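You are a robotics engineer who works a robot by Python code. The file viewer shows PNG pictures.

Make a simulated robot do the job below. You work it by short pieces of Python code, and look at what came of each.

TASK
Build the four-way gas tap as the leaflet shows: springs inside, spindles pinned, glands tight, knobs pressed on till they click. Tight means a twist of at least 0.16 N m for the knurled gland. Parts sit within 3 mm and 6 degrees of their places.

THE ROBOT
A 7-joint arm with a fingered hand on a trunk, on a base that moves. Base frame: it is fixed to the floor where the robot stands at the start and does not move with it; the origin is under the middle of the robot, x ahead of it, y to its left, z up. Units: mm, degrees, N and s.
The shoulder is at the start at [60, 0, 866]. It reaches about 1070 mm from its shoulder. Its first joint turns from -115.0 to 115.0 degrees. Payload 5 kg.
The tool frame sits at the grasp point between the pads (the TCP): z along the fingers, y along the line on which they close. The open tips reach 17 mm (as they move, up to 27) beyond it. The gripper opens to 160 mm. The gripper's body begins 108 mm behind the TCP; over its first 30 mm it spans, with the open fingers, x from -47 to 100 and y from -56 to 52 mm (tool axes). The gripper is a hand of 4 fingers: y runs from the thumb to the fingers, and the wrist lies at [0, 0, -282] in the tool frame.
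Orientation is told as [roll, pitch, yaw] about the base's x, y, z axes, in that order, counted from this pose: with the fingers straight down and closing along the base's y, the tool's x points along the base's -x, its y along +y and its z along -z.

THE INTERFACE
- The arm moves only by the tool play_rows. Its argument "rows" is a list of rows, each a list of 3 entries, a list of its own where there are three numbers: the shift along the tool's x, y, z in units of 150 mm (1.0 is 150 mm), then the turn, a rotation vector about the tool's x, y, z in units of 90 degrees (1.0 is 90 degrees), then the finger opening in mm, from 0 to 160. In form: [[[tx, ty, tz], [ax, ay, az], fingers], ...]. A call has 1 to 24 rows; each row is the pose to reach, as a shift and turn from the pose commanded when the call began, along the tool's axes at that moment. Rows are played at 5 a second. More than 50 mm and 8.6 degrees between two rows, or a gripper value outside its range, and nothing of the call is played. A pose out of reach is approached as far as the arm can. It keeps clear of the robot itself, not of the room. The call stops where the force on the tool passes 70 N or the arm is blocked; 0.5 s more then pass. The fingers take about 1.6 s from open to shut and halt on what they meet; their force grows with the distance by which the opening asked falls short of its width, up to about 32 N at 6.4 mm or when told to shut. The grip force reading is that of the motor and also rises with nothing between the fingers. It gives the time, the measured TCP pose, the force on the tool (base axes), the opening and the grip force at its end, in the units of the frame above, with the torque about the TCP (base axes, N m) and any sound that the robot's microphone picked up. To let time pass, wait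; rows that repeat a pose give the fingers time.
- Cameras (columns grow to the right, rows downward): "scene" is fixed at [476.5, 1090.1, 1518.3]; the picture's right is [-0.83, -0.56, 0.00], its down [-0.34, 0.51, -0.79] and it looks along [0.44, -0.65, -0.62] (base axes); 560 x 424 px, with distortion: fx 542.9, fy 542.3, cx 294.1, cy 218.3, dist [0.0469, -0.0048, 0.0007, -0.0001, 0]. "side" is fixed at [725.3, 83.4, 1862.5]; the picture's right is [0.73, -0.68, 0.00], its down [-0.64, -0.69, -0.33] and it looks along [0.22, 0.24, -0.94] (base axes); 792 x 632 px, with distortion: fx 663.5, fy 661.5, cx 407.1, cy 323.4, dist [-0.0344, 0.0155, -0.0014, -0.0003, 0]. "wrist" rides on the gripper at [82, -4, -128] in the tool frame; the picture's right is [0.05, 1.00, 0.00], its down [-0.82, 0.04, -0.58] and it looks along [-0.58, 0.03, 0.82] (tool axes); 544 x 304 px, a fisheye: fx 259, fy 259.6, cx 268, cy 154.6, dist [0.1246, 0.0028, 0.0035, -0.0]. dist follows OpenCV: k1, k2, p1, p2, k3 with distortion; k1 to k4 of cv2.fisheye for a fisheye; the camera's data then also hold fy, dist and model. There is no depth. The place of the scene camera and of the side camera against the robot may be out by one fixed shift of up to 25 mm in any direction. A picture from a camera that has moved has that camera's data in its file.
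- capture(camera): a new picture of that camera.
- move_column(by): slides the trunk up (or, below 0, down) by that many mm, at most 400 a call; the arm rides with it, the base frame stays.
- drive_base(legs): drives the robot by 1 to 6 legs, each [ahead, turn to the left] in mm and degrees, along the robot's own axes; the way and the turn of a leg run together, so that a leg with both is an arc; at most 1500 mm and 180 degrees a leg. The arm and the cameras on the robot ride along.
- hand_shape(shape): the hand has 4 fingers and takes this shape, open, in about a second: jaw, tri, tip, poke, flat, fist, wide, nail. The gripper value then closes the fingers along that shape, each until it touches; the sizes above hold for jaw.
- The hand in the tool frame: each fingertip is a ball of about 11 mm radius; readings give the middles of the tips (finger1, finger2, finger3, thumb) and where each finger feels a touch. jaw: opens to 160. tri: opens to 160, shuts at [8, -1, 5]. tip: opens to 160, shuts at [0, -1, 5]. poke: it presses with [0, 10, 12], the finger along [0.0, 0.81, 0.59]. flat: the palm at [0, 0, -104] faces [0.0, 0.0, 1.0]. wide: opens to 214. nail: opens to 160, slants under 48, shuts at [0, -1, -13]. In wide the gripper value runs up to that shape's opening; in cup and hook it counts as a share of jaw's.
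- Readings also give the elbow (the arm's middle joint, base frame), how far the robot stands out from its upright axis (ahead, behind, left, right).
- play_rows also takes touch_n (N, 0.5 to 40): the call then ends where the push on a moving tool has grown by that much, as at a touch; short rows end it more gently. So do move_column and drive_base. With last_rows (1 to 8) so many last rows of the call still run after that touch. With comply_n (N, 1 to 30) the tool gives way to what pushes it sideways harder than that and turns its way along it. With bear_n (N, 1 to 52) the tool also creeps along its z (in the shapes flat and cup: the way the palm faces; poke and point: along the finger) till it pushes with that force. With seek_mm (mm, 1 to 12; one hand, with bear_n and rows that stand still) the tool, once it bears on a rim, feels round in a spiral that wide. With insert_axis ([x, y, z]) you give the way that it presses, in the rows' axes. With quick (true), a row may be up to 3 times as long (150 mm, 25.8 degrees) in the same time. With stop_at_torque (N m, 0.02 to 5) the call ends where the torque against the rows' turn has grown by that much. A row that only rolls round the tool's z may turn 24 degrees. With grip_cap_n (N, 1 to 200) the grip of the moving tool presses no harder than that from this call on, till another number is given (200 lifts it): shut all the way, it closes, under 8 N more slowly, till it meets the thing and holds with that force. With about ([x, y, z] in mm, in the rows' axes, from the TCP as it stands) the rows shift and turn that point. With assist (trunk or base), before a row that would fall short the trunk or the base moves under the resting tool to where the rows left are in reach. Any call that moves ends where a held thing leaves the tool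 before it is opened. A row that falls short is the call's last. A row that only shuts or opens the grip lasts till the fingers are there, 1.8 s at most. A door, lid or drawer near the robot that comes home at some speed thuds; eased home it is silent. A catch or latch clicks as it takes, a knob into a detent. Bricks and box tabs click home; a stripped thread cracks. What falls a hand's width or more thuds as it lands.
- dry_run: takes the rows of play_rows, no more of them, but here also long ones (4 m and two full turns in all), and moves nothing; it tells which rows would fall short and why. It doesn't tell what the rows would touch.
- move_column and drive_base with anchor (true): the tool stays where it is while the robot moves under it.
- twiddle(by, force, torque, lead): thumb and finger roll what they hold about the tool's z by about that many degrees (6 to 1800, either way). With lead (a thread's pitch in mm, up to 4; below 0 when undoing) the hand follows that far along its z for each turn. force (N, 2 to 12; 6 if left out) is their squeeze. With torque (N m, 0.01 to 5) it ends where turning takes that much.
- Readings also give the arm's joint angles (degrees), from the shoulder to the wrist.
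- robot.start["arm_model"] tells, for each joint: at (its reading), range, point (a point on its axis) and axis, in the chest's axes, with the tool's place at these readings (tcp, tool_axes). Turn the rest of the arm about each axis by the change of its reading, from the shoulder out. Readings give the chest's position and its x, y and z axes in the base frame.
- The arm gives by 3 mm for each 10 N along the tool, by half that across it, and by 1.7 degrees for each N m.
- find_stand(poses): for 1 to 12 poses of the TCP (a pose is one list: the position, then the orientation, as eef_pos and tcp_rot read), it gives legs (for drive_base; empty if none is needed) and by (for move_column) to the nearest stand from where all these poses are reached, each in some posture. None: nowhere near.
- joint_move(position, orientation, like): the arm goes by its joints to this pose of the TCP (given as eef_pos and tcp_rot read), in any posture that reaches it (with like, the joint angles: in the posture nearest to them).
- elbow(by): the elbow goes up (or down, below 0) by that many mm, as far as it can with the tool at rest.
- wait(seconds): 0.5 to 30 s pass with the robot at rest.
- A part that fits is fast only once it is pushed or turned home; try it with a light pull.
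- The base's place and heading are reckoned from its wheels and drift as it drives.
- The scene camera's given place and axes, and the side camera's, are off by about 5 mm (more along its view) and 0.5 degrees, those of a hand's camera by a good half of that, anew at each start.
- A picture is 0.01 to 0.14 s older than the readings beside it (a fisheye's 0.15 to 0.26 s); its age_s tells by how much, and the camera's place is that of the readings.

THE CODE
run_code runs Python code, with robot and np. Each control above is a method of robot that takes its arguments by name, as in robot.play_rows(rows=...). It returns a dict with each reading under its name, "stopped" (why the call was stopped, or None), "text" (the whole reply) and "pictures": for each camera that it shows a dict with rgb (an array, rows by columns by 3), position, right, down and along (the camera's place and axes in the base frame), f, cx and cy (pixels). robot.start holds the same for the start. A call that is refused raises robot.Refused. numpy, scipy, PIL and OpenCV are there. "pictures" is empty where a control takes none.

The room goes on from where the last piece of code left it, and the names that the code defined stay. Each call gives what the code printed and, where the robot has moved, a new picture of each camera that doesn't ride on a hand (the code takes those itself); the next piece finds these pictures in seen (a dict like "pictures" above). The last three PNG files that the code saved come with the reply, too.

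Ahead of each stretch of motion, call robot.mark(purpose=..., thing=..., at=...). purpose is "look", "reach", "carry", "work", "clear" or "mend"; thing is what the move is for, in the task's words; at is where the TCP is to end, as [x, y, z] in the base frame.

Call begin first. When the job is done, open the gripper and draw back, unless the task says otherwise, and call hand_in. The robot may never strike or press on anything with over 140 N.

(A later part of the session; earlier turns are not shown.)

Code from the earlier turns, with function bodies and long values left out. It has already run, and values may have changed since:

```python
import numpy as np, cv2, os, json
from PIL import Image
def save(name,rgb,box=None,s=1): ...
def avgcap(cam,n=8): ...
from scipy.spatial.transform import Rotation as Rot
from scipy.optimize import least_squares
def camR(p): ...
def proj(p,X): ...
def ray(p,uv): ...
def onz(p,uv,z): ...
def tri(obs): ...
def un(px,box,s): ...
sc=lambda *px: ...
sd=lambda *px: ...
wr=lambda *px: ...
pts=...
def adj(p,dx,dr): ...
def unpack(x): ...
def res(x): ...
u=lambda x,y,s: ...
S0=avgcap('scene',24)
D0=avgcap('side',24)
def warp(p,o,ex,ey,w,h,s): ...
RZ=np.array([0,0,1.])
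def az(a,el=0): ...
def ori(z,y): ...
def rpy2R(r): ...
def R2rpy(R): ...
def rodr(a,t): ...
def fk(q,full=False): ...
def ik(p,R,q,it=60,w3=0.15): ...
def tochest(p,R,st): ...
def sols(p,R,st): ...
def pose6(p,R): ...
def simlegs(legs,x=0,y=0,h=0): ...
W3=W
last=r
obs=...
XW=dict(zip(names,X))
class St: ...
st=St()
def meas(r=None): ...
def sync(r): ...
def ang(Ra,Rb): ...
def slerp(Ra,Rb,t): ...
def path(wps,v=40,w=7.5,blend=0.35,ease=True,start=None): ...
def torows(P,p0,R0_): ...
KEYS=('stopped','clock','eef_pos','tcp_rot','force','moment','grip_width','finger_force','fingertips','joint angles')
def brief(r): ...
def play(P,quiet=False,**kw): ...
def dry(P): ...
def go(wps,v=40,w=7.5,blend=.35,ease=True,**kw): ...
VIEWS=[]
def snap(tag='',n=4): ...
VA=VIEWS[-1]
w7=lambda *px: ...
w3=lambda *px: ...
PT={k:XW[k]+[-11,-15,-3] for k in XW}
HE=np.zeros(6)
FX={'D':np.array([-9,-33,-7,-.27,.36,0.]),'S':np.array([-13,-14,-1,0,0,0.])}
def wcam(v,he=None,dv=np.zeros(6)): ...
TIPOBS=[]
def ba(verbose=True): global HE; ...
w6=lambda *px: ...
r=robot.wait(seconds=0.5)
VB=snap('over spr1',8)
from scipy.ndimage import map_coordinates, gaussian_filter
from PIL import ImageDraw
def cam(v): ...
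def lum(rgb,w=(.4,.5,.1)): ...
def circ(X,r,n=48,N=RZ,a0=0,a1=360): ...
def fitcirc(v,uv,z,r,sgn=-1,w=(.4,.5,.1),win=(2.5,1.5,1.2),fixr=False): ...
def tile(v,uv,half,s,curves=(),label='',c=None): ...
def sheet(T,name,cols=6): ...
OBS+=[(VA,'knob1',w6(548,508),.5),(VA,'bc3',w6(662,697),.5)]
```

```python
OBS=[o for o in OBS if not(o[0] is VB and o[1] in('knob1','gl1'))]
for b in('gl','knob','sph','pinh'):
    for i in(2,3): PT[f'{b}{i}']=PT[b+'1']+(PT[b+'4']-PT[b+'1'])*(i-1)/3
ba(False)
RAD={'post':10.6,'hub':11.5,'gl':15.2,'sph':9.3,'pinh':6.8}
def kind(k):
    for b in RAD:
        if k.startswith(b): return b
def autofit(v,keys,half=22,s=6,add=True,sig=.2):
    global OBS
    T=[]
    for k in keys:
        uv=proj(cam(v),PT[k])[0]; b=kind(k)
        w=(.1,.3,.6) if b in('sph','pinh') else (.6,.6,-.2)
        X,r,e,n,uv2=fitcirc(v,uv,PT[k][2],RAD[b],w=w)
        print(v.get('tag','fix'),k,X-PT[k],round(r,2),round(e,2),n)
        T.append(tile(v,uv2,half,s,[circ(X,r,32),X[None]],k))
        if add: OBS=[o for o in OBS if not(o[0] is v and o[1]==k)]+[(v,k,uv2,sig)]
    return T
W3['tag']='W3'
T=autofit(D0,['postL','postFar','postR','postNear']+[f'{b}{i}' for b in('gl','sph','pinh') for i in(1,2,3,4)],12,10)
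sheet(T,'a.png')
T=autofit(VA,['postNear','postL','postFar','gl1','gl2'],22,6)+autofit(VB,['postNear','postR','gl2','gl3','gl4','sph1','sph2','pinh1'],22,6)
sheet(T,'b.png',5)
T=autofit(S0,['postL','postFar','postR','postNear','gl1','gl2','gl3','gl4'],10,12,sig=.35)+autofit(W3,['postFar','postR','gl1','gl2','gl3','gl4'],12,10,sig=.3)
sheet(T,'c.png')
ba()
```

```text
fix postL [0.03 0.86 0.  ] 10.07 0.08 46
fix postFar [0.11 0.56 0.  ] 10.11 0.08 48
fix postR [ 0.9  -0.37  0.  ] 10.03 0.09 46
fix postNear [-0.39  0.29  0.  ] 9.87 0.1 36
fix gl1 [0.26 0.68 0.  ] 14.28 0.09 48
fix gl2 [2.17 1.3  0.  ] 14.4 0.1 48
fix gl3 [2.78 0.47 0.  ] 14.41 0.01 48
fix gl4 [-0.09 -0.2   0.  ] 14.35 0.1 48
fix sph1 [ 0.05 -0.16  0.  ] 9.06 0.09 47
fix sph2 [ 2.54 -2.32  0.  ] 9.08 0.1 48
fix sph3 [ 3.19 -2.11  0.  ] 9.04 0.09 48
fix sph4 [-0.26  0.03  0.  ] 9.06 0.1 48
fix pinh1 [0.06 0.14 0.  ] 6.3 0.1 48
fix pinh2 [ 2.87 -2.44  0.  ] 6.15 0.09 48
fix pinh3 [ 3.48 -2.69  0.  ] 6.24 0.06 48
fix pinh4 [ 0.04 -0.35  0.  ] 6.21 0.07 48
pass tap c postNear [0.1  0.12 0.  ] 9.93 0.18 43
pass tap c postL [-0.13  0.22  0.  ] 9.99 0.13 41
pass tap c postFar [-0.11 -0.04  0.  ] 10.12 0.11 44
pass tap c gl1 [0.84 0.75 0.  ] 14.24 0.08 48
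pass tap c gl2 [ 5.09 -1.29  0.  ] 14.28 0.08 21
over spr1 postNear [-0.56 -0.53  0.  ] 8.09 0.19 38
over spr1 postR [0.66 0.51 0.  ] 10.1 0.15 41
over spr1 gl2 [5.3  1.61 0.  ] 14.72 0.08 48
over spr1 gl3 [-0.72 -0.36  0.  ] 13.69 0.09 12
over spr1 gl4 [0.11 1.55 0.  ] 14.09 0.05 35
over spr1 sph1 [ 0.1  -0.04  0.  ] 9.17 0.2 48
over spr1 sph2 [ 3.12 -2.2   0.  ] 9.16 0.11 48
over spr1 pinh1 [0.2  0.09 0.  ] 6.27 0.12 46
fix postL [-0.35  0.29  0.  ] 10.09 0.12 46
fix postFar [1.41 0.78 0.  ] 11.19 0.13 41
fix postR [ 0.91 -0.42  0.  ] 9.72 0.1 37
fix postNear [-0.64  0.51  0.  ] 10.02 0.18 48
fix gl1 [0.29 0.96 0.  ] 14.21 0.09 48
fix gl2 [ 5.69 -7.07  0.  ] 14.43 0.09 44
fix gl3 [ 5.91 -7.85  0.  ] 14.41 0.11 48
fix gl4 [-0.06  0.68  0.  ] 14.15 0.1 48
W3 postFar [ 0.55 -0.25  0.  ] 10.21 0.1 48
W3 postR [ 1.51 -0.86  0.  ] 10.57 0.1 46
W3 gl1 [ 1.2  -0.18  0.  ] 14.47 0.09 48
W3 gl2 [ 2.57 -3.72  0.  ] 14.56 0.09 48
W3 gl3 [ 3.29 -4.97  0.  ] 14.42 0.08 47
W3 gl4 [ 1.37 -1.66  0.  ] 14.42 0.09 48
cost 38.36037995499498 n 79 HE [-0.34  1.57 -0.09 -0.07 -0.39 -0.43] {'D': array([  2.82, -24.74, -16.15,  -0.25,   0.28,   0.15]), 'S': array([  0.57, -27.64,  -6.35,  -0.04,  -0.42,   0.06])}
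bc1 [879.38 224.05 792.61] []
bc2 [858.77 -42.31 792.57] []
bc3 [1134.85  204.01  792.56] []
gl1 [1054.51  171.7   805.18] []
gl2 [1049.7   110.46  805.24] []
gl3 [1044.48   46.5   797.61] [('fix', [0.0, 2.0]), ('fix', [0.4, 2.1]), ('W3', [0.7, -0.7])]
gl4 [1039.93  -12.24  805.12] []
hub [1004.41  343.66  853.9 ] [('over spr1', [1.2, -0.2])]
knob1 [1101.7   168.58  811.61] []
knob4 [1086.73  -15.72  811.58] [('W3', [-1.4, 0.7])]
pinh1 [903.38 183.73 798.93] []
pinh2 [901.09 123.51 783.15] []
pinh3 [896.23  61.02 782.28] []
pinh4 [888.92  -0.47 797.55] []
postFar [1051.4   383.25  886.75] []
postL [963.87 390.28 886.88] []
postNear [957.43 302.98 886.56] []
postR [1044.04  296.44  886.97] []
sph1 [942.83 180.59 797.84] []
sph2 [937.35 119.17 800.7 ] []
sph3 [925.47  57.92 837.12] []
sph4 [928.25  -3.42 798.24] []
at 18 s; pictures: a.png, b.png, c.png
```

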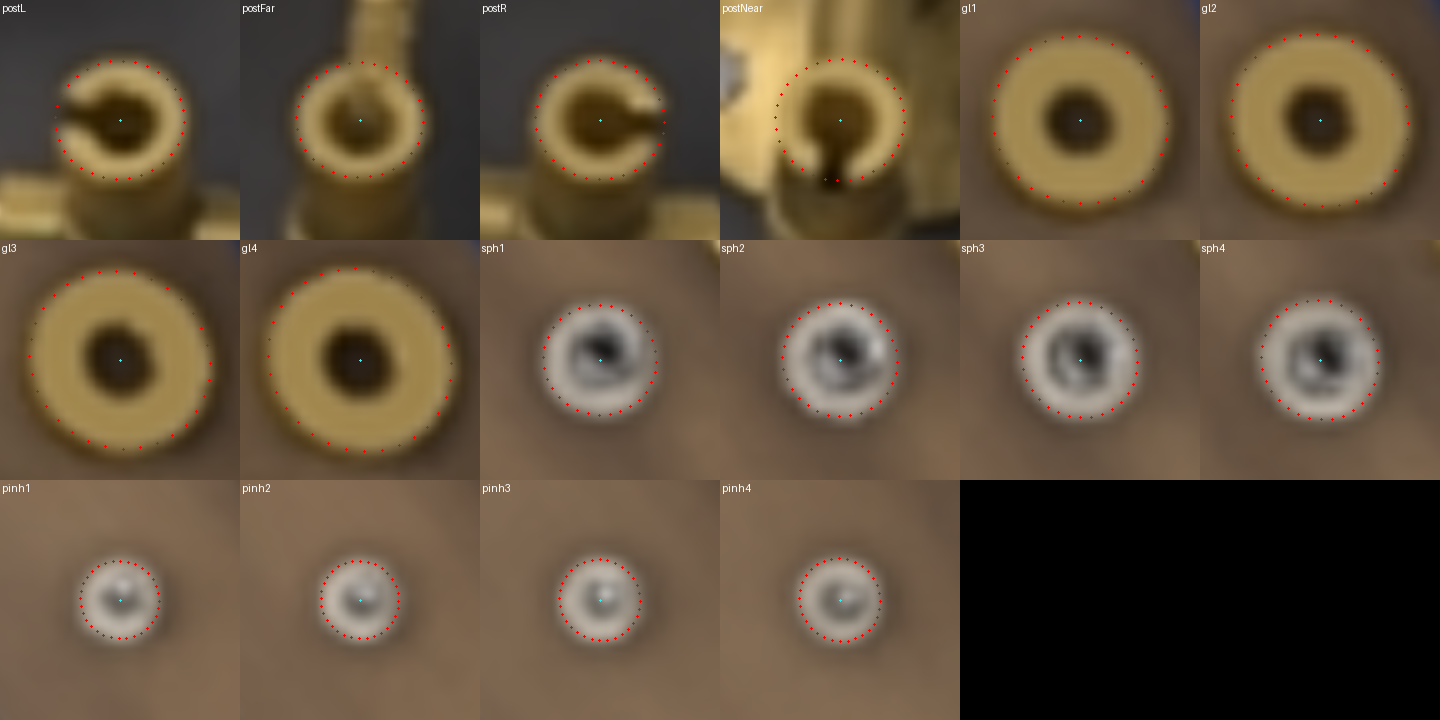

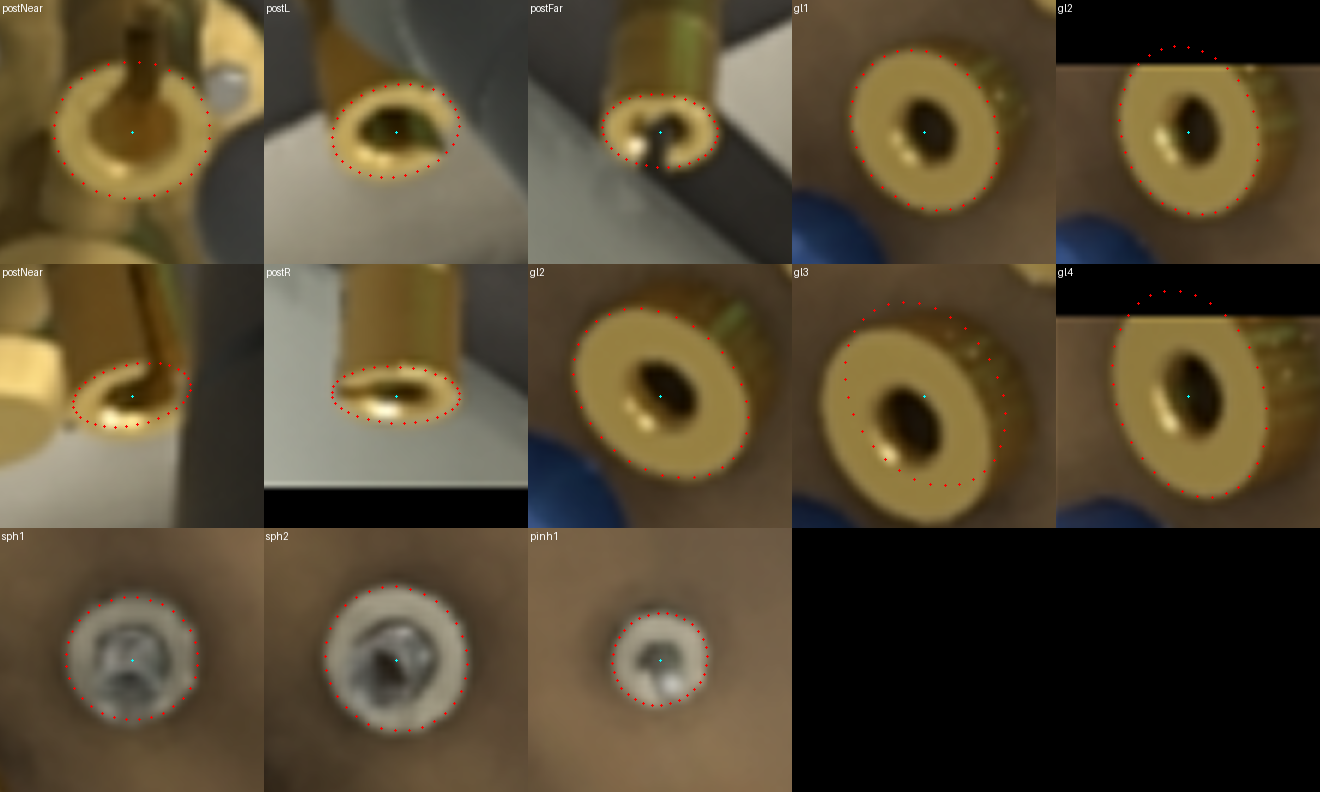

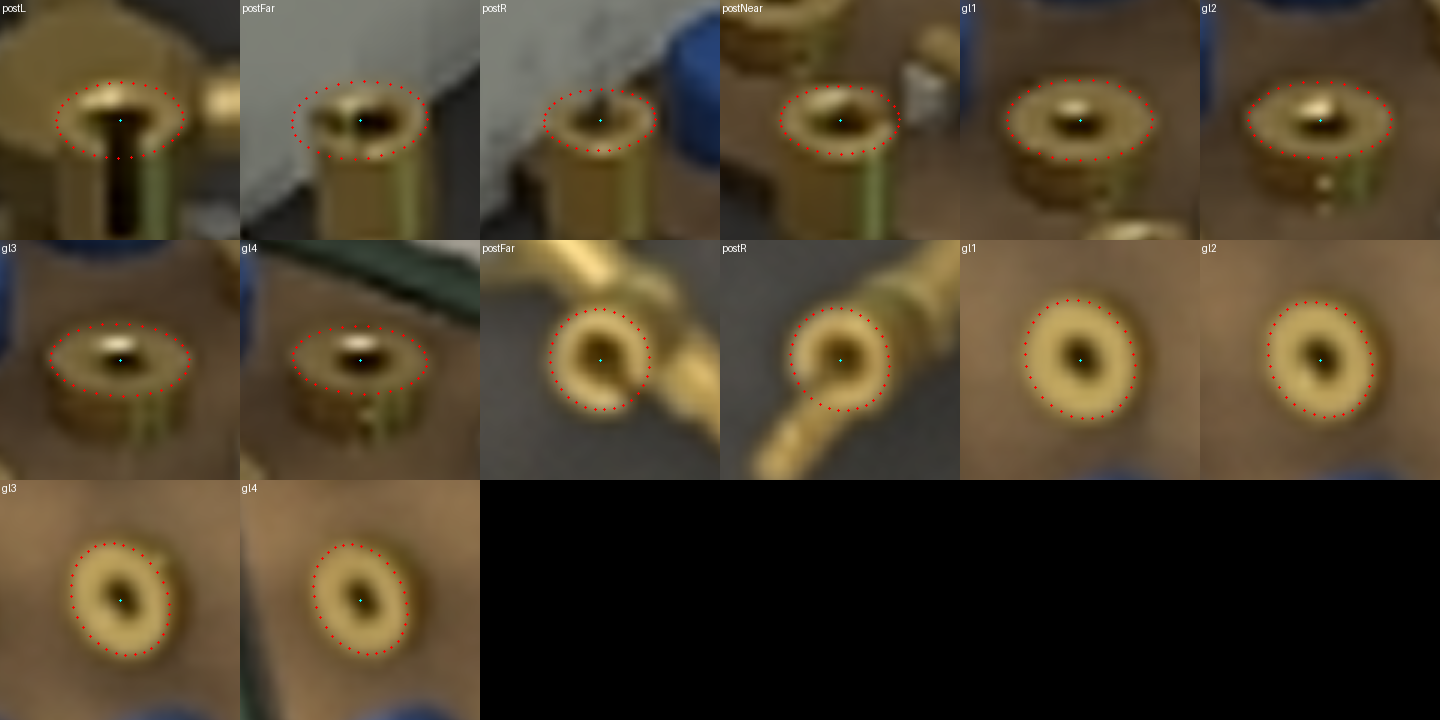

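```python
def ba(verbose=True):
    global HE
    nm=sorted({o[1] for o in OBS}); vs=[]
    for o in OBS:
        if o[0]['model']=='fisheye' and not any(o[0] is v for v in vs): vs.append(o[0])
    vi={id(v):i for i,v in enumerate(vs)}; n0=18+6*len(vs)
    grp={}
    for v,k,uv,s in OBS: grp.setdefault(id(v),[v,[],[],[]]); g=grp[id(v)]; g[1].append(nm.index(k)); g[2].append(uv); g[3].append(s)
    def cm(v,x):
        if v is D0: return adj(D0,x[6:9],x[9:12])
        if v is S0: return adj(S0,x[12:15],x[15:18])
        i=vi[id(v)]; return wcam(v,x[:6],x[18+6*i:24+6*i])
    G=[[i for i,k in enumerate(nm) if k.startswith(b)] for b in('post','gl','knob','bc','sph','pinh','scr','hole')]
    pi=[nm.index(k) for k in('postL','postFar','postR','postNear')]
    def res(x):
        X=x[n0:].reshape(-1,3); r=[x[:3]/2.5,x[3:6]/.3,x[6:9]/40,x[9:12]/1,x[12:15]/40,x[15:18]/1,(x[18:n0].reshape(-1,6)/[.35,.35,.35,.08,.08,.08]).ravel()]
        for v,ix,uv,s in grp.values(): r.append(((proj(cm(v,x),X[ix])-np.array(uv))/np.array(s)[:,None]).ravel())
        for v,pt,uv,s in TIPOBS: r.append((proj(wcam(v,x[:6]),v['tcp']+v['R']@pt)[0]-uv)/s)
        for g in G:
            if g: z=X[g,2]; r.append((z-z.mean())/.15)
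        P=X[pi,:2]; c=P.mean(0); d=P-c; r.append((np.c_[d[:,1],-d[:,0]]-np.roll(d,-1,0)).ravel()/.1); r.append((X[nm.index('hub'),:2]-c)/.1)
        return np.concatenate(r)
    x0=np.r_[HE,FX['D'],FX['S'],np.concatenate([v.get('dv',np.zeros(6)) for v in vs]),np.concatenate([PT[k] for k in nm])]
    s=least_squares(res,x0,loss='soft_l1',max_nfev=40); x=s.x
    HE=x[:6]; FX['D']=x[6:12]; FX['S']=x[12:18]
    for k,p in zip(nm,x[n0:].reshape(-1,3)): PT[k]=p
    for v in vs: v['dv']=x[18+6*vi[id(v)]:24+6*vi[id(v)]]
    if verbose:
        C=np.linalg.pinv(s.jac.T@s.jac); sg=np.sqrt(np.diag(C))
        print('cost',s.cost,'n',len(s.fun)-len(x),'HE',HE,'+-',sg[:6],FX)
        for i,k in enumerate(nm): print(k,PT[k],'+-',sg[n0+3*i:n0+3*i+3],[ (v.get('tag','fix'),np.round(proj(cm(v,x),PT[k])[0]-uv,1).tolist()) for v,kk,uv,s_ in OBS if kk==k and np.abs(proj(cm(v,x),PT[k])[0]-uv).max()>2*s_])
def drop(v,*ks):
    global OBS
    OBS=[o for o in OBS if not(o[0] is v and o[1] in ks)]
drop(VB,'postNear','gl3','hub'); drop(S0,'postFar'); drop(D0,'hub'); drop(S0,'hub'); drop(W3,'hub')
RAD.update(post=10.0,gl=14.3,sph=9.1,pinh=6.25)
for k in('sph2','sph3'): PT[k][2]=798
for k in('pinh2','pinh3'): PT[k][2]=798
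ba(False)
T=autofit(VB,['gl3','sph1','sph2','pinh1'])+autofit(VA,['hub'])
sheet(T,'a.png',5); ba()
def sphere_sil(c,X,r,n=40):
    d=X-c['position']; D=np.linalg.norm(d); d/=D
    return circ(X-d*r*r/D,r*np.sqrt(1-(r/D)**2),n,d)
c=cam(VB)
tile(VB,(262,140),70,9,[sphere_sil(c,VB['tcp']+VB['R']@np.array(f),11) for f in ([0,20.4,6.1],[0.3,-22.6,4])]+[VB['tcp'][None]]).save('b.png')
```

```text
over spr1 gl3 [0.02 0.11 0.  ] 14.33 0.09 48
over spr1 sph1 [-0.01 -0.    0.  ] 9.22 0.18 48
over spr1 sph2 [ 0.02 -0.02  0.  ] 9.06 0.1 48
over spr1 pinh1 [ 0.01 -0.01  0.  ] 6.3 0.11 46
pass tap c hub [-0.51 -0.07  0.  ] 14.31 0.17 48
cost 13.441399283097464 n 87 HE [-0.15  2.3  -0.09  0.05 -0.46 -0.24] +- [1.73 2.2  2.49 0.14 0.16 0.25] {'D': array([ -0.75, -24.04, -17.15,  -0.27,   0.09,   0.03]), 'S': array([  0.45, -26.52,  -5.7 ,  -0.04,  -0.47,  -0.01])}
bc1 [879.63 223.87 793.18] +- [1.9  1.98 2.78] []
bc2 [858.3  -42.15 793.18] +- [2.4  2.21 2.78] []
bc3 [1134.94  203.43  793.17] +- [1.79 1.59 2.78] []
gl1 [1054.4   171.3   805.66] +- [1.73 1.56 2.71] []
gl2 [1049.45  109.96  805.64] +- [1.79 1.6  2.71] []
gl3 [1044.27   48.63  805.65] +- [1.87 1.69 2.71] []
gl4 [1039.19  -12.66  805.63] +- [1.99 1.81 2.71] []
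hub [1004.1   342.85  855.04] +- [1.68 1.72 2.69] []
knob1 [1101.54  168.11  812.37] +- [1.79 1.59 2.84] []
knob4 [1086.23  -16.05  812.36] +- [2.06 1.85 2.84] [('W3', [-1.2, 0.8])]
pinh1 [903.47 183.71 799.12] +- [1.86 1.86 2.81] []
pinh2 [898.4  122.52 799.1 ] +- [1.97 1.89 2.81] []
pinh3 [893.36  61.   799.1 ] +- [2.07 1.95 2.81] []
pinh4 [888.35  -0.3  799.09] +- [2.2  2.03 2.81] []
postFar [1051.22  382.86  887.4 ] +- [1.68 1.71 2.63] []
postL [964.07 389.91 887.41] +- [1.79 1.87 2.62] []
postNear [957.07 302.78 887.42] +- [1.73 1.77 2.62] []
postR [1044.16  295.76  887.4 ] +- [1.6  1.61 2.62] []
sph1 [942.72 180.32 798.65] +- [1.81 1.76 2.78] []
sph2 [937.74 119.12 798.66] +- [1.87 1.76 2.78] []
sph3 [932.79  57.83 798.66] +- [2.   1.86 2.78] []
sph4 [927.84  -3.45 798.67] +- [2.14 1.95 2.78] []
at 18 s; pictures: a.png, b.png
```

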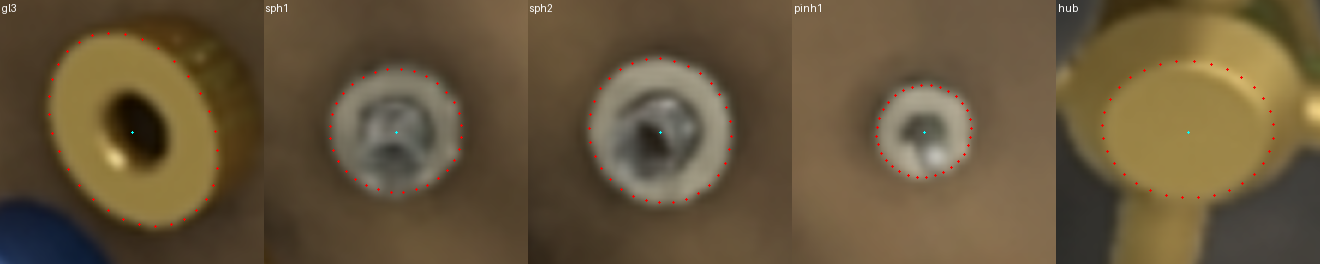

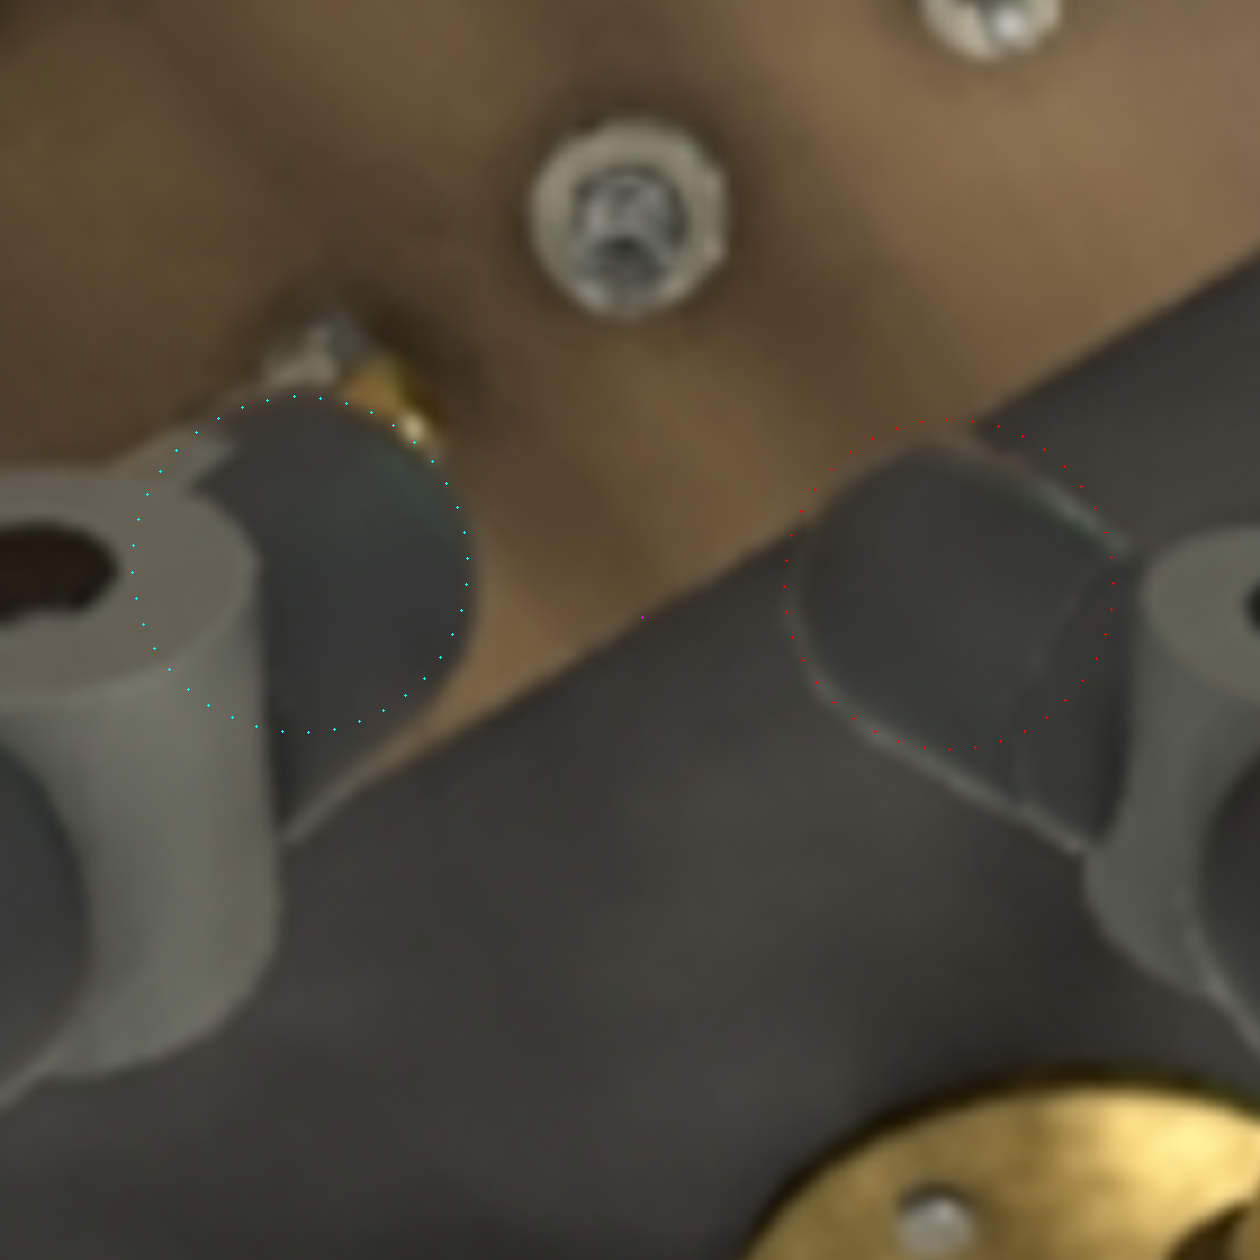

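```python
c=cam(W3); ft=[np.array(f) for f in([0.3,90.0,5.8],[0.1,-93.2,4.2],[29.8,125.2,-15.])]
T=[tile(W3,proj(c,W3['tcp']+W3['R']@f)[0],28,9,[sphere_sil(c,W3['tcp']+W3['R']@f,11)]) for f in ft]
sheet(T,'a.png',3)
def vline(X,z0,z1,st_=2): return np.array([[X[0],X[1],z] for z in np.arange(z0,z1+.1,st_)])
T=[]
for k in('sph1','sph2','sph3','sph4','pinh1','pinh2','pinh3','pinh4'):
    X=PT[k]; r_=4.5 if k[0]=='s' else 2
    T.append(tile(S0,proj(cam(S0),X+[0,0,4])[0],10,18,[circ(X,RAD[kind(k)],24),circ(X+[0,0,12],r_,16)],k))
sheet(T,'b.png',4)
T=[]
for v,k in((VB,'sph1'),(VB,'sph2'),(VB,'pinh1'),(D0,'sph1'),(D0,'pinh1')):
    X=PT[k]; r_=4.5 if k[0]=='s' else 2
    T.append(tile(v,proj(cam(v),X+[0,0,4])[0],14,14,[circ(X,r_,24),circ(X+[0,0,12],r_,16)],k))
sheet(T,'c.png',3)
```

```text
at 18 s; pictures: a.png, b.png, c.png
```

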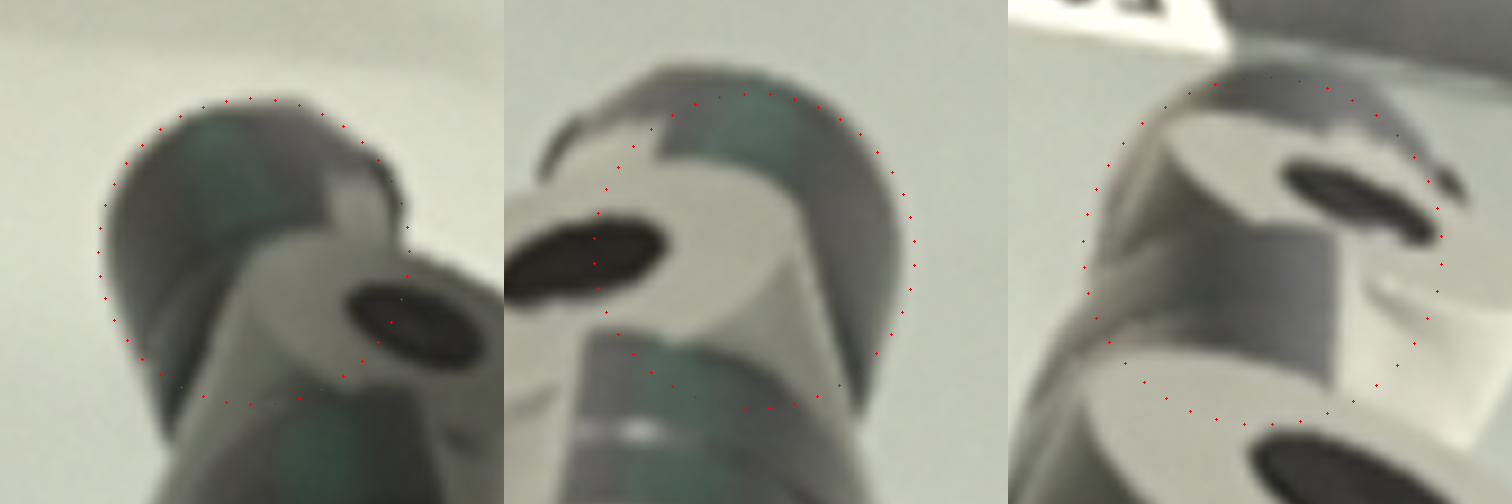

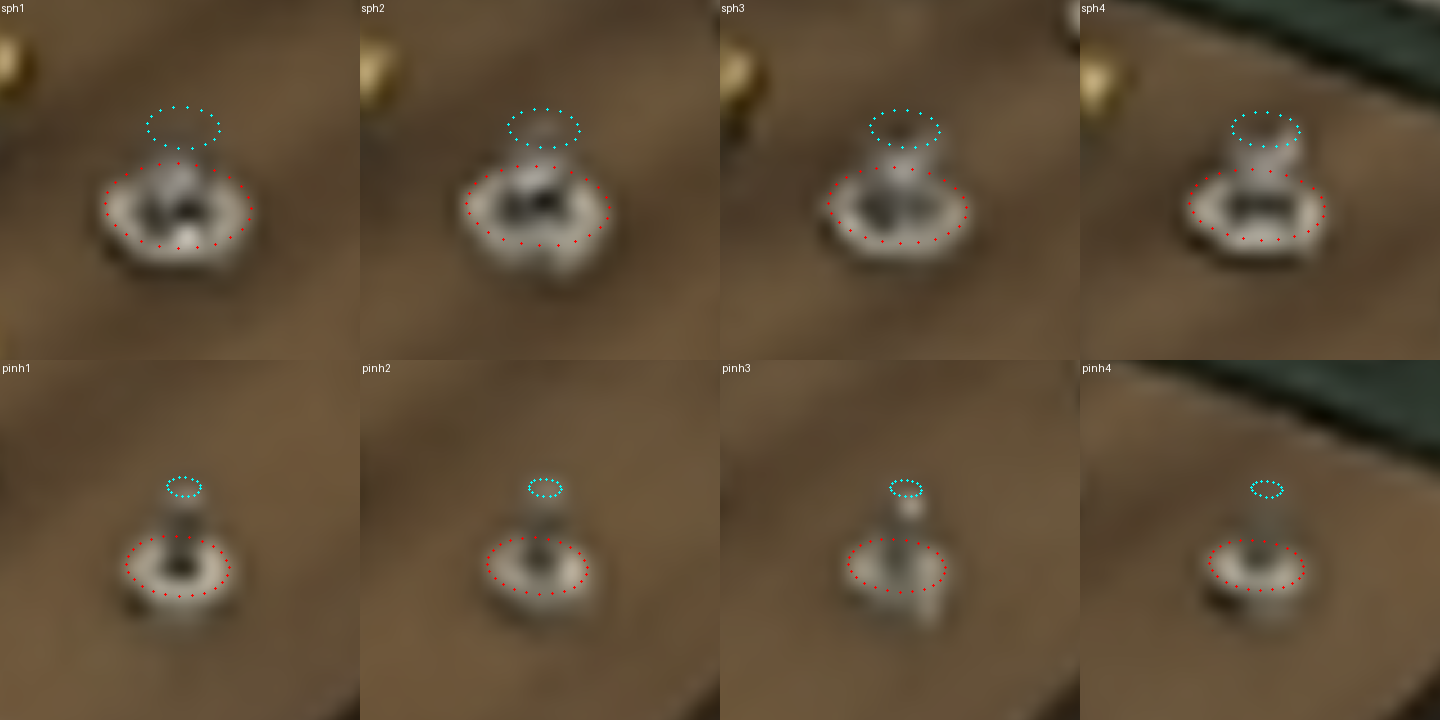

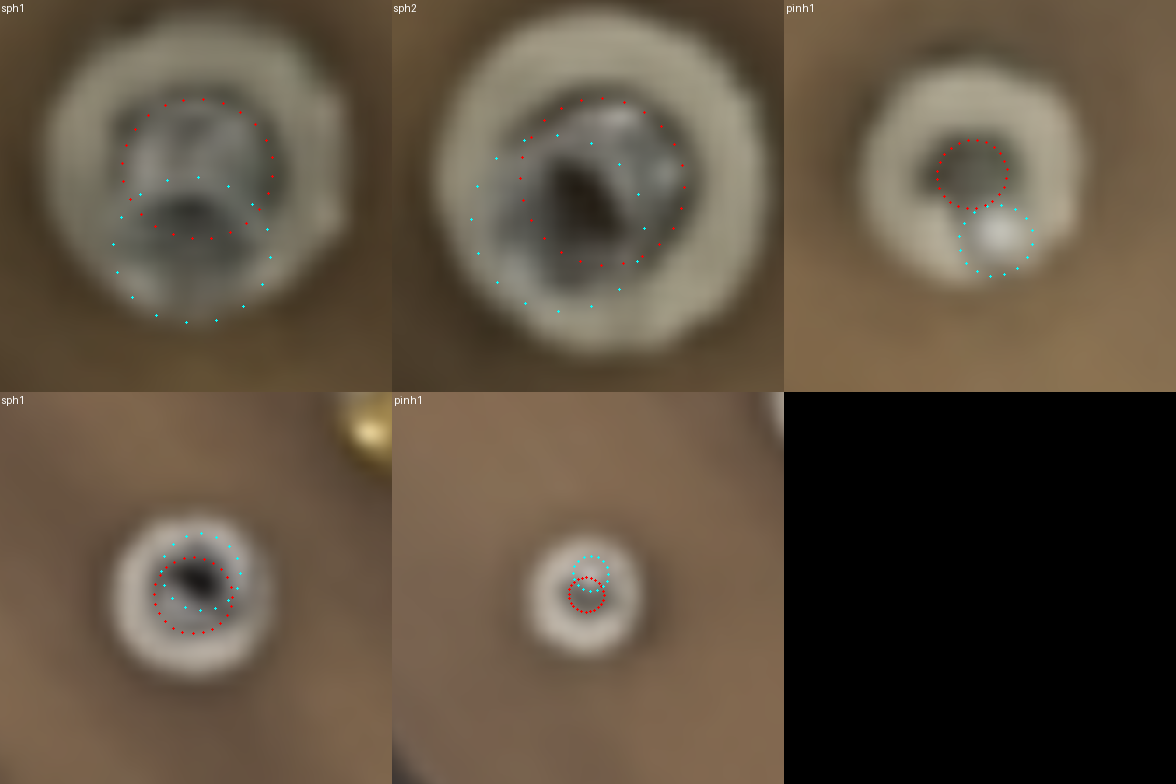

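```python
drop(VA,'hub'); OBS.append((VA,'hub',w7(418,922),.4))
GP=np.array([0.1,-1.1,5.1])
def lev(yaz,t=3.5):
    y=az(yaz,t); z=-az(yaz,t+90); return ori(z,y)
def at(X,R,gp=None): return np.array(X,float)-R@(GP if gp is None else gp)
def settle(tag='',n=6,t=.5):
    r=robot.wait(seconds=t); st.r=r; return snap(tag,n)
def tipsil(v,c=None):
    c=c or cam(v); f=v['r']['fingertips']; return [sphere_sil(c,v['tcp']+v['R']@np.array(f[i]),11) for i in(1,3)]
Rs=lev(137)
X=PT['sph1'].copy(); X[2]=826
r=go([(at(X+[0,0,15],Rs),Rs,15),(at(X,Rs),Rs,15)],v=20)
V=settle('spr1 near'); brief(st.r)
X=PT['sph1']
tile(V,(262,125),55,10,[circ(X,9.1,32),circ(X+[0,0,10],4.5,20)]+tipsil(V)).save('a.png'); save('b.png',V['rgb'],None,3)
```

```text
err [ 1.59 -1.33  0.04] 0.17
clock: 19.6 | eef_pos: [943.8, 179.6, 831.2] | tcp_rot: [3.4, -0.1, 46.9] | force: [0.0, 0.1, -0.5] | moment: [-0.03, -0.01, -0.01] | grip_width: 14.7 | finger_force: 0.0 | fingertips: [[30.7, 124.2, -14.6], [1.2, 16.7, 6.5], [-30.4, 124.3, -15.4], [0.0, -20.0, 4.2]] | joint angles: [39.1, 35.4, 21.4, 106.3, -29.6, 52.0, -164.2] | joints allow a turn about the tool's z of: [360.0, -20.0]
clock: 20.1 | eef_pos: [943.5, 179.5, 831.5] | tcp_rot: [3.3, -0.1, 46.9] | force: [0.0, 0.2, 0.2] | mean force: [0.3, -0.29, -0.2] | moment: [-0.01, 0.03, -0.01] | grip_width: 15.3 | finger_force: 0.1 | fingertips: [[30.7, 124.2, -14.6], [-0.7, 18.6, 6.0], [-30.4, 124.3, -15.4], [0.0, -20.0, 4.2]] | joint angles: [39.1, 35.3, 21.3, 106.4, -29.5, 51.9, -164.2]
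at 20 s; pictures: scene, side, a.png, b.png
```

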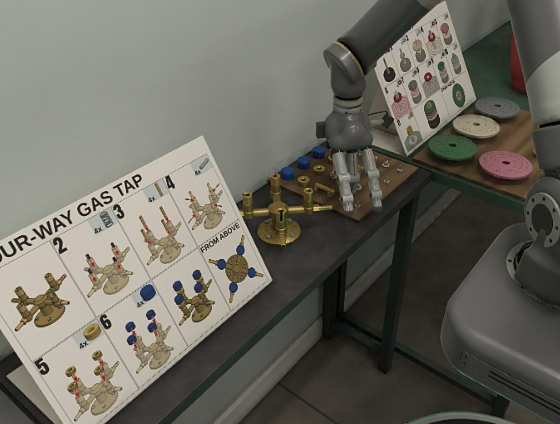

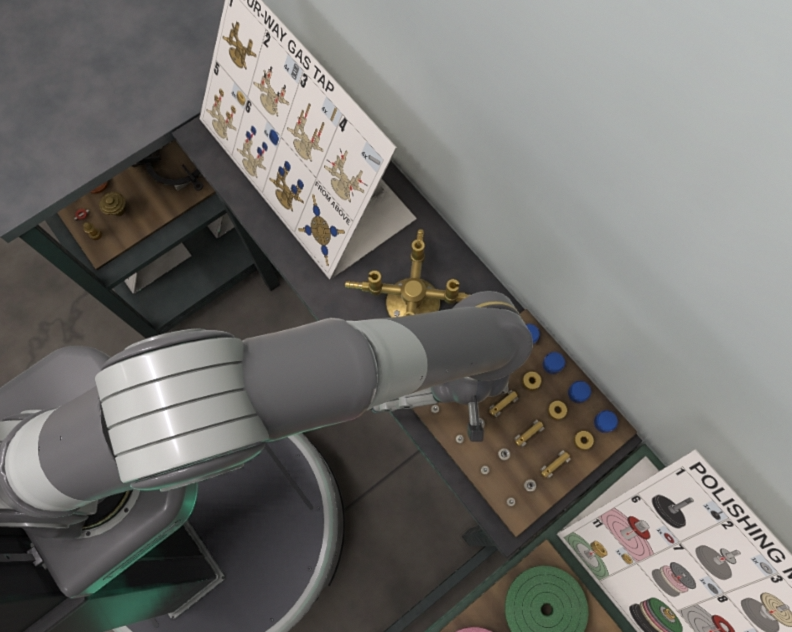

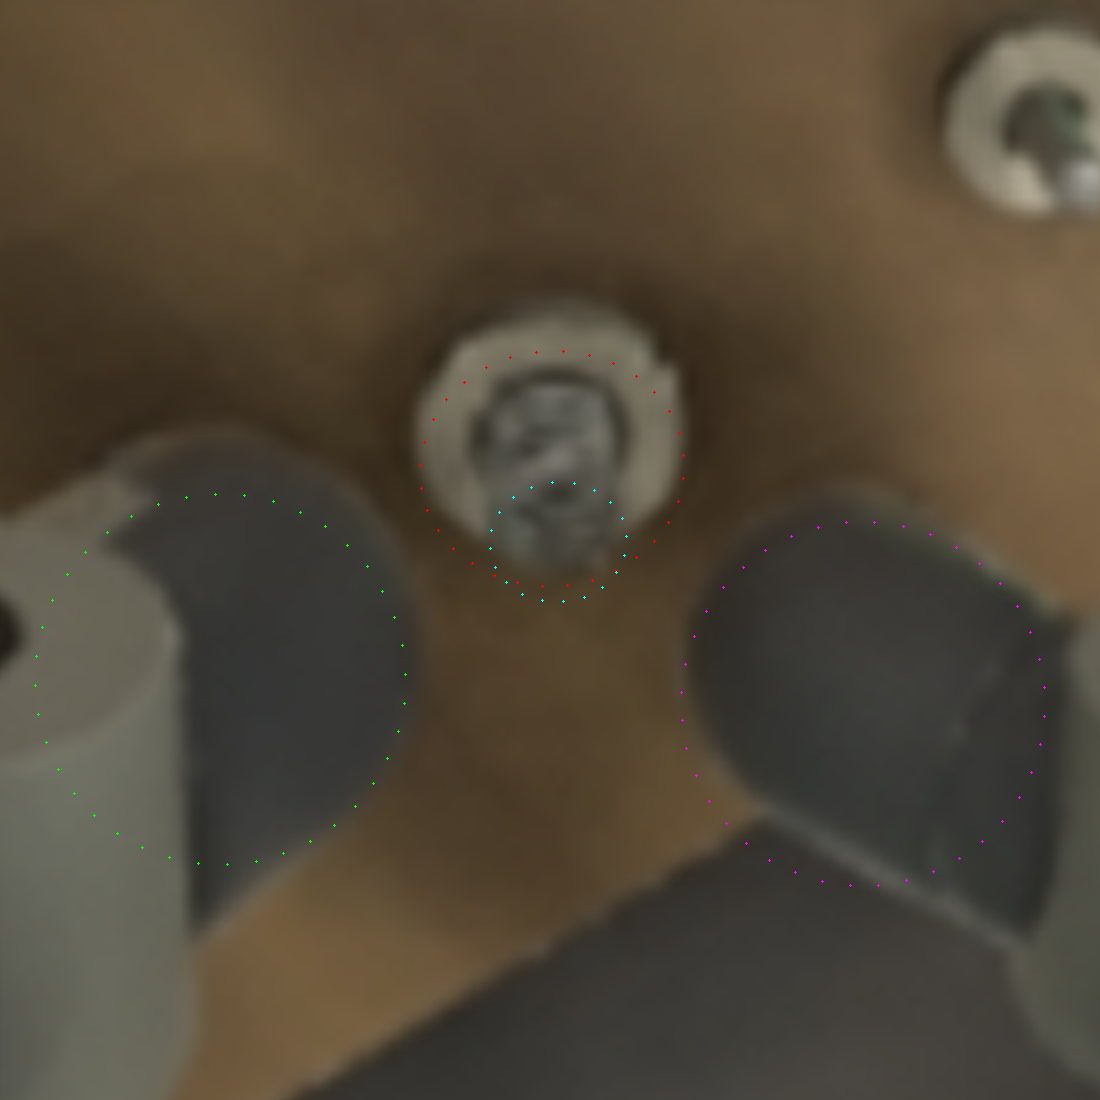

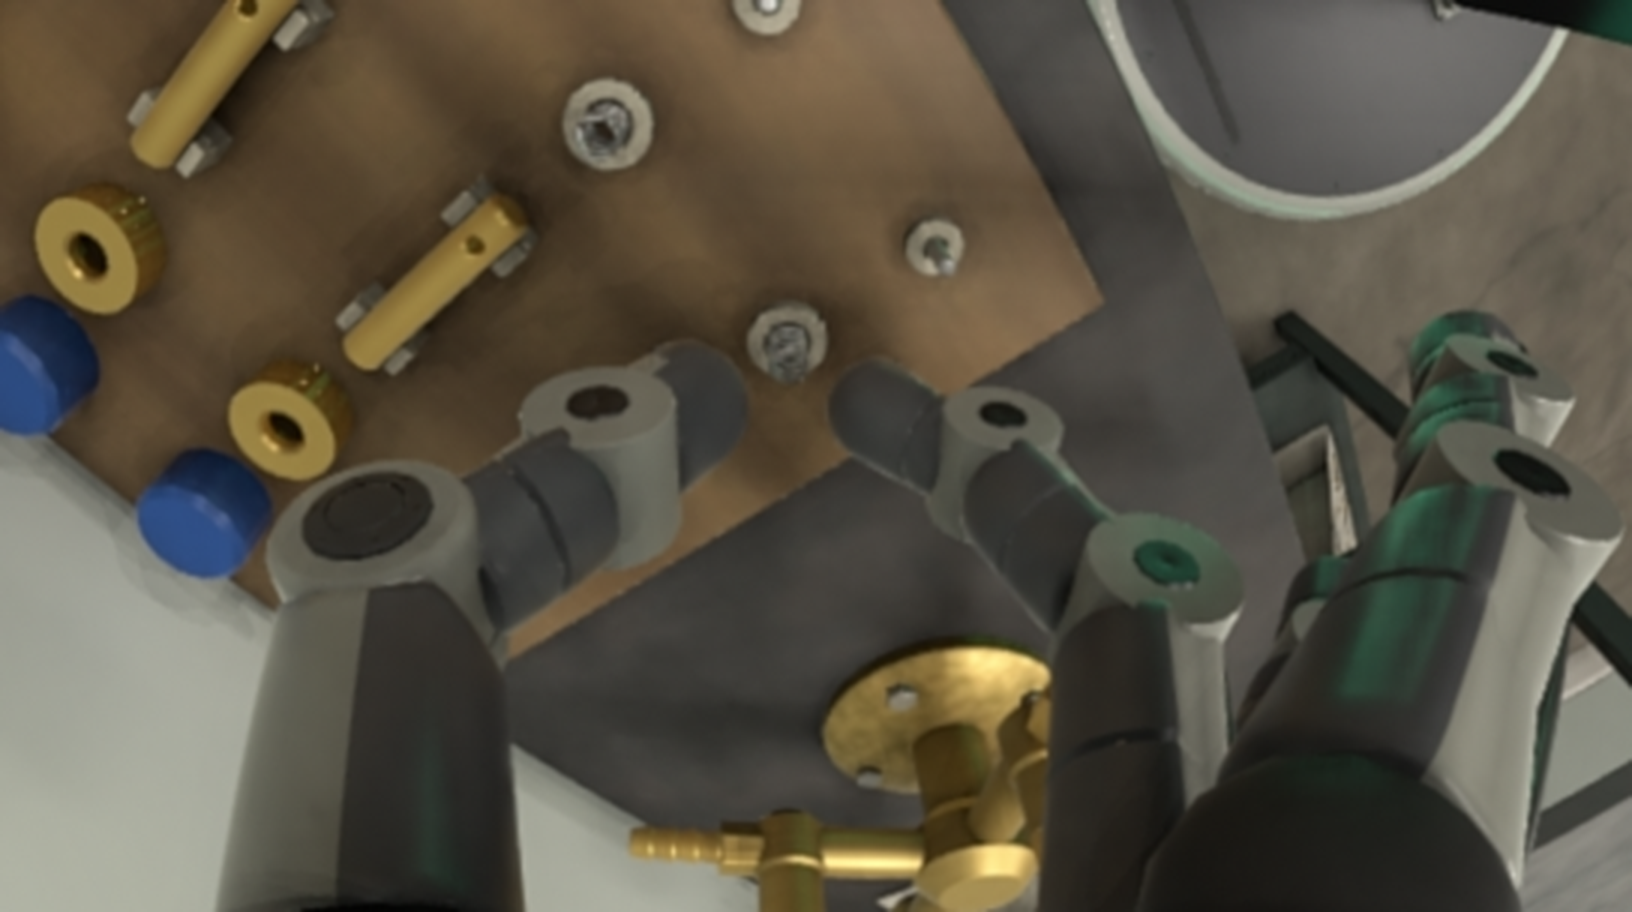

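```python
for v in [W3]+VIEWS:
    Rc=camR(v)@v['R']
    print(v['tag'],v['R'].T@(v['position']-v['tcp']),np.degrees(Rot.from_matrix(Rc.T).as_rotvec()),v.get('dv'), v['tcp'], v.get('r',{}).get('tcp_rot'))
for v in robot.start['pictures']['wrist'],:
    R_=rpy2R(robot.start['tcp_rot']); print(R_.T@(v['position']-robot.start['eef_pos']),np.degrees(Rot.from_matrix((camR(v)@R_).T).as_rotvec()))
for i in range(3):
    p=robot.capture(camera='wrist')['pictures']['wrist']; print(p['position'],p['along'],p['age_s'])
np.set_printoptions(precision=4); print(p['right'],p['down'],p['along']); np.set_printoptions(precision=2)
```

```text
W3 [  81.97   -5.14 -127.06] [-28.09 -26.8   84.08] [ 0.03  0.01 -0.    0.01 -0.03  0.04] [1032.9  487.3 1300.9] None
pass tap [  82.56   -4.28 -127.12] [-28.18 -26.64  84.12] None [951.  289.7 935.2] [-0.3, -0.1, 47.1]
pass tap [  82.48   -4.07 -127.12] [-28.11 -26.66  84.17] None [951.1 289.7 935.4] [-0.3, -0.1, 47.1]
pass tap b [  82.48   -4.07 -127.12] [-28.11 -26.66  84.17] None [951.1 289.7 935.4] [-0.3, -0.1, 47.1]
pass tap c [  82.47   -3.92 -127.14] [-27.99 -26.75  83.92] [ 0.04  0.04 -0.12  0.02  0.02 -0.04] [951.1 289.7 935.4] [-0.1, -0.1, 46.9]
over spr1 [  79.9    -3.44 -127.03] [-27.93 -26.78  84.03] [-0.08 -0.05  0.12 -0.05 -0.02  0.01] [937.8 179.  874.6] [-0.1, -0.1, 46.9]
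spr1 near [  82.71   -3.65 -126.16] [-28.09 -26.62  84.04] None [943.5 179.5 831.5] [3.3, -0.1, 46.9]
[  82.3    -2.34 -126.7 ] [-28.11 -26.66  83.94]
[894.8 111.5 957.1] [ 0.34  0.47 -0.81] 0.254
[894.8 111.5 957.1] [ 0.34  0.47 -0.81] 0.254
[894.8 111.5 957.1] [ 0.34  0.47 -0.81] 0.254
[-0.7637  0.6429  0.0578] [0.5503 0.6015 0.579 ] [ 0.3375  0.4741 -0.8132]
at 20 s; pictures: none, as the robot has not moved
```

```python
C0=np.array([82.0,-3.9,-127.0]); RC0=Rot.from_rotvec(np.radians([-28.07,-26.70,84.03])).as_matrix()
def prep(v):
    Rm=slerp(v['R'],Rot.from_matrix(camR(v).T@RC0.T).as_matrix(),.5)
    v['Rm']=Rm; v['pm']=.5*(v['tcp']+v['position']-Rm@C0)
def vpose(v,dv=None):
    dv=v.get('dv',np.zeros(6)) if dv is None else dv
    return v['pm']+dv[:3],Rot.from_rotvec(np.radians(dv[3:])).as_matrix()@v['Rm']
def mkcam(v,p,R,he=None):
    he=HE if he is None else he
    Rc=R@Rot.from_rotvec(np.radians(he[3:])).as_matrix()@RC0
    return dict(position=p+R@(C0+he[:3]),right=Rc[:,0],down=Rc[:,1],along=Rc[:,2],f=v['f'],fy=v['fy'],cx=v['cx'],cy=v['cy'],dist=v['dist'],model='fisheye',rgb=v['rgb'])
def wcam(v,he=None,dv=np.zeros(6)): return mkcam(v,*vpose(v,dv),he)
def tcam(v,he=None): return mkcam(v,np.zeros(3),np.eye(3),he)
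def snap(tag='',n=4):
    p=avgcap('wrist',n); p['tag']=tag; p['tcp'],p['R']=meas(); p['cmd']=(st.p.copy(),st.R.copy()); p['r']={k:st.r.get(k) for k in KEYS}; prep(p); VIEWS.append(p); return p
for v in [W3]+VIEWS: prep(v); v.pop('dv',None)
EXTRA=[]
def ba(verbose=True):
    global HE
    nm=sorted({o[1] for o in OBS}); vs=[]
    for o in OBS:
        if o[0]['model']=='fisheye' and not any(o[0] is v for v in vs): vs.append(o[0])
    vi={id(v):i for i,v in enumerate(vs)}; n0=18+6*len(vs)
    grp={}
    for v,k,uv,s in OBS: grp.setdefault(id(v),[v,[],[],[]]); g=grp[id(v)]; g[1].append(nm.index(k)); g[2].append(uv); g[3].append(s)
    def cm(v,x):
        if v is D0: return adj(D0,x[6:9],x[9:12])
        if v is S0: return adj(S0,x[12:15],x[15:18])
        i=vi[id(v)]; return wcam(v,x[:6],x[18+6*i:24+6*i])
    G=[[i for i,k in enumerate(nm) if k.startswith(b)] for b in('post','gl','knob','bc','sph','pinh','scr','hole')]
    pi=[nm.index(k) for k in('postL','postFar','postR','postNear')]
    def res(x):
        X=x[n0:].reshape(-1,3); r=[x[:3]/2.5,x[3:6]/.3,x[6:9]/40,x[9:12]/1,x[12:15]/40,x[15:18]/1,(x[18:n0].reshape(-1,6)/[.55,.55,.55,.08,.08,.08]).ravel()]
        for v,ix,uv,s in grp.values(): r.append(((proj(cm(v,x),X[ix])-np.array(uv))/np.array(s)[:,None]).ravel())
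        tc=tcam(W3,x[:6])
        for pt,uv,s in TIPOBS: r.append((proj(tc,pt)[0]-uv)/s)
        for g in G:
            if g: z=X[g,2]; r.append((z-z.mean())/.15)
        P=X[pi,:2]; c=P.mean(0); d=P-c; r.append((np.c_[d[:,1],-d[:,0]]-np.roll(d,-1,0)).ravel()/.1); r.append((X[nm.index('hub'),:2]-c)/.1)
        return np.concatenate(r)
    x0=np.r_[HE,FX['D'],FX['S'],np.concatenate([v.get('dv',np.zeros(6)) for v in vs]),np.concatenate([PT[k] for k in nm])]
    s=least_squares(res,x0,loss='soft_l1',max_nfev=25,x_scale='jac'); x=s.x
    HE=x[:6]; FX['D']=x[6:12]; FX['S']=x[12:18]
    for k,p in zip(nm,x[n0:].reshape(-1,3)): PT[k]=p
    for v in vs: v['dv']=x[18+6*vi[id(v)]:24+6*vi[id(v)]]
    if verbose:
        C=np.linalg.pinv(s.jac.T@s.jac); sg=np.sqrt(np.diag(C))
        print('cost',s.cost,'n',len(s.fun)-len(x),'HE',HE,'+-',sg[:6])
        for i,k in enumerate(nm):
            bad=[ (v.get('tag','fix'),np.round(proj(cm(v,x),PT[k])[0]-uv,1).tolist()) for v,kk,uv,s_ in OBS if kk==k and np.abs(proj(cm(v,x),PT[k])[0]-uv).max()>2.5*s_]
            if bad or verbose>1 or k.startswith('post') or k[-1]=='1': print(k,PT[k],'+-',sg[n0+3*i:n0+3*i+3],bad)
        for v in vs[-8:]:
            if 'cmd' in v: p,R=vpose(v); print(v['tag'],'true-cmd',p-v['cmd'][0],np.degrees(Rot.from_matrix(R@v['cmd'][1].T).as_rotvec()),'dv',v['dv'])
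cold=dict(W3); cold.update(adj(W3,W3['R']@HE[:3],W3['R']@HE[3:]))
TIPOBS=[(np.array([0,18.0,6.1]),np.array([292.8,136.7]),.8),(np.array([0,-20.2,4.1]),np.array([230.0,135.0]),.8),
 (ft[0],proj(cold,W3['tcp']+W3['R']@ft[0])[0]+[.5,0],np.array([1,2.])),(ft[1],proj(cold,W3['tcp']+W3['R']@ft[1])[0]+[-1.3,-1],np.array([1,2.]))]
VC=V; ba(False)
T=autofit(VC,['sph1','sph2','pinh1','gl2','gl3'],24,6); OBS.append((VC,'bc1',w3(1104,300),.5)); sheet(T,'a.png',5)
ba()
```

```text
spr1 near sph1 [-0.29 -1.38  0.  ] 9.11 0.15 42
spr1 near sph2 [-0.37 -0.95  0.  ] 9.0 0.1 48
spr1 near pinh1 [-0.17 -1.51  0.  ] 6.2 0.11 46
spr1 near gl2 [-0.81 -0.85  0.  ] 14.35 0.1 48
spr1 near gl3 [-0.83 -0.63  0.  ] 14.29 0.09 48
cost 17.408984822493064 n 107 HE [-0.75  2.29 -0.04  0.09 -0.48 -0.15] +- [0.78 0.63 1.05 0.11 0.14 0.2 ]
bc1 [879.34 223.94 792.06] +- [0.78 0.91 1.41] []
gl1 [1055.08  171.03  804.48] +- [0.91 0.71 1.38] []
knob1 [1102.4   167.73  811.21] +- [1.15 0.89 1.6 ] []
pinh1 [903.57 183.65 797.71] +- [0.71 0.77 1.47] []
postFar [1052.1   383.15  886.87] +- [1.   0.85 1.14] []
postL [964.75 390.4  886.88] +- [0.94 0.85 1.14] []
postNear [957.55 303.07 886.89] +- [0.77 0.69 1.14] []
postR [1044.85  295.85  886.86] +- [0.83 0.71 1.13] []
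sph1 [943.01 180.17 797.44] +- [0.73 0.71 1.41] []
over spr1 true-cmd [ 0.38 -0.41 -0.53] [-0.09 -0.2  -0.09] dv [-0.02 -0.26 -0.13 -0.03 -0.02  0.03]
pass tap c true-cmd [ 0.62 -0.84  0.24] [-0.04 -0.16 -0.09] dv [-0.34 -0.33 -0.23 -0.    0.02 -0.03]
spr1 near true-cmd [ 1.   -0.96  0.3 ] [-0.06 -0.18 -0.11] dv [ 0.11  0.61  0.38  0.    0.   -0.02]
at 20 s; pictures: a.png
```

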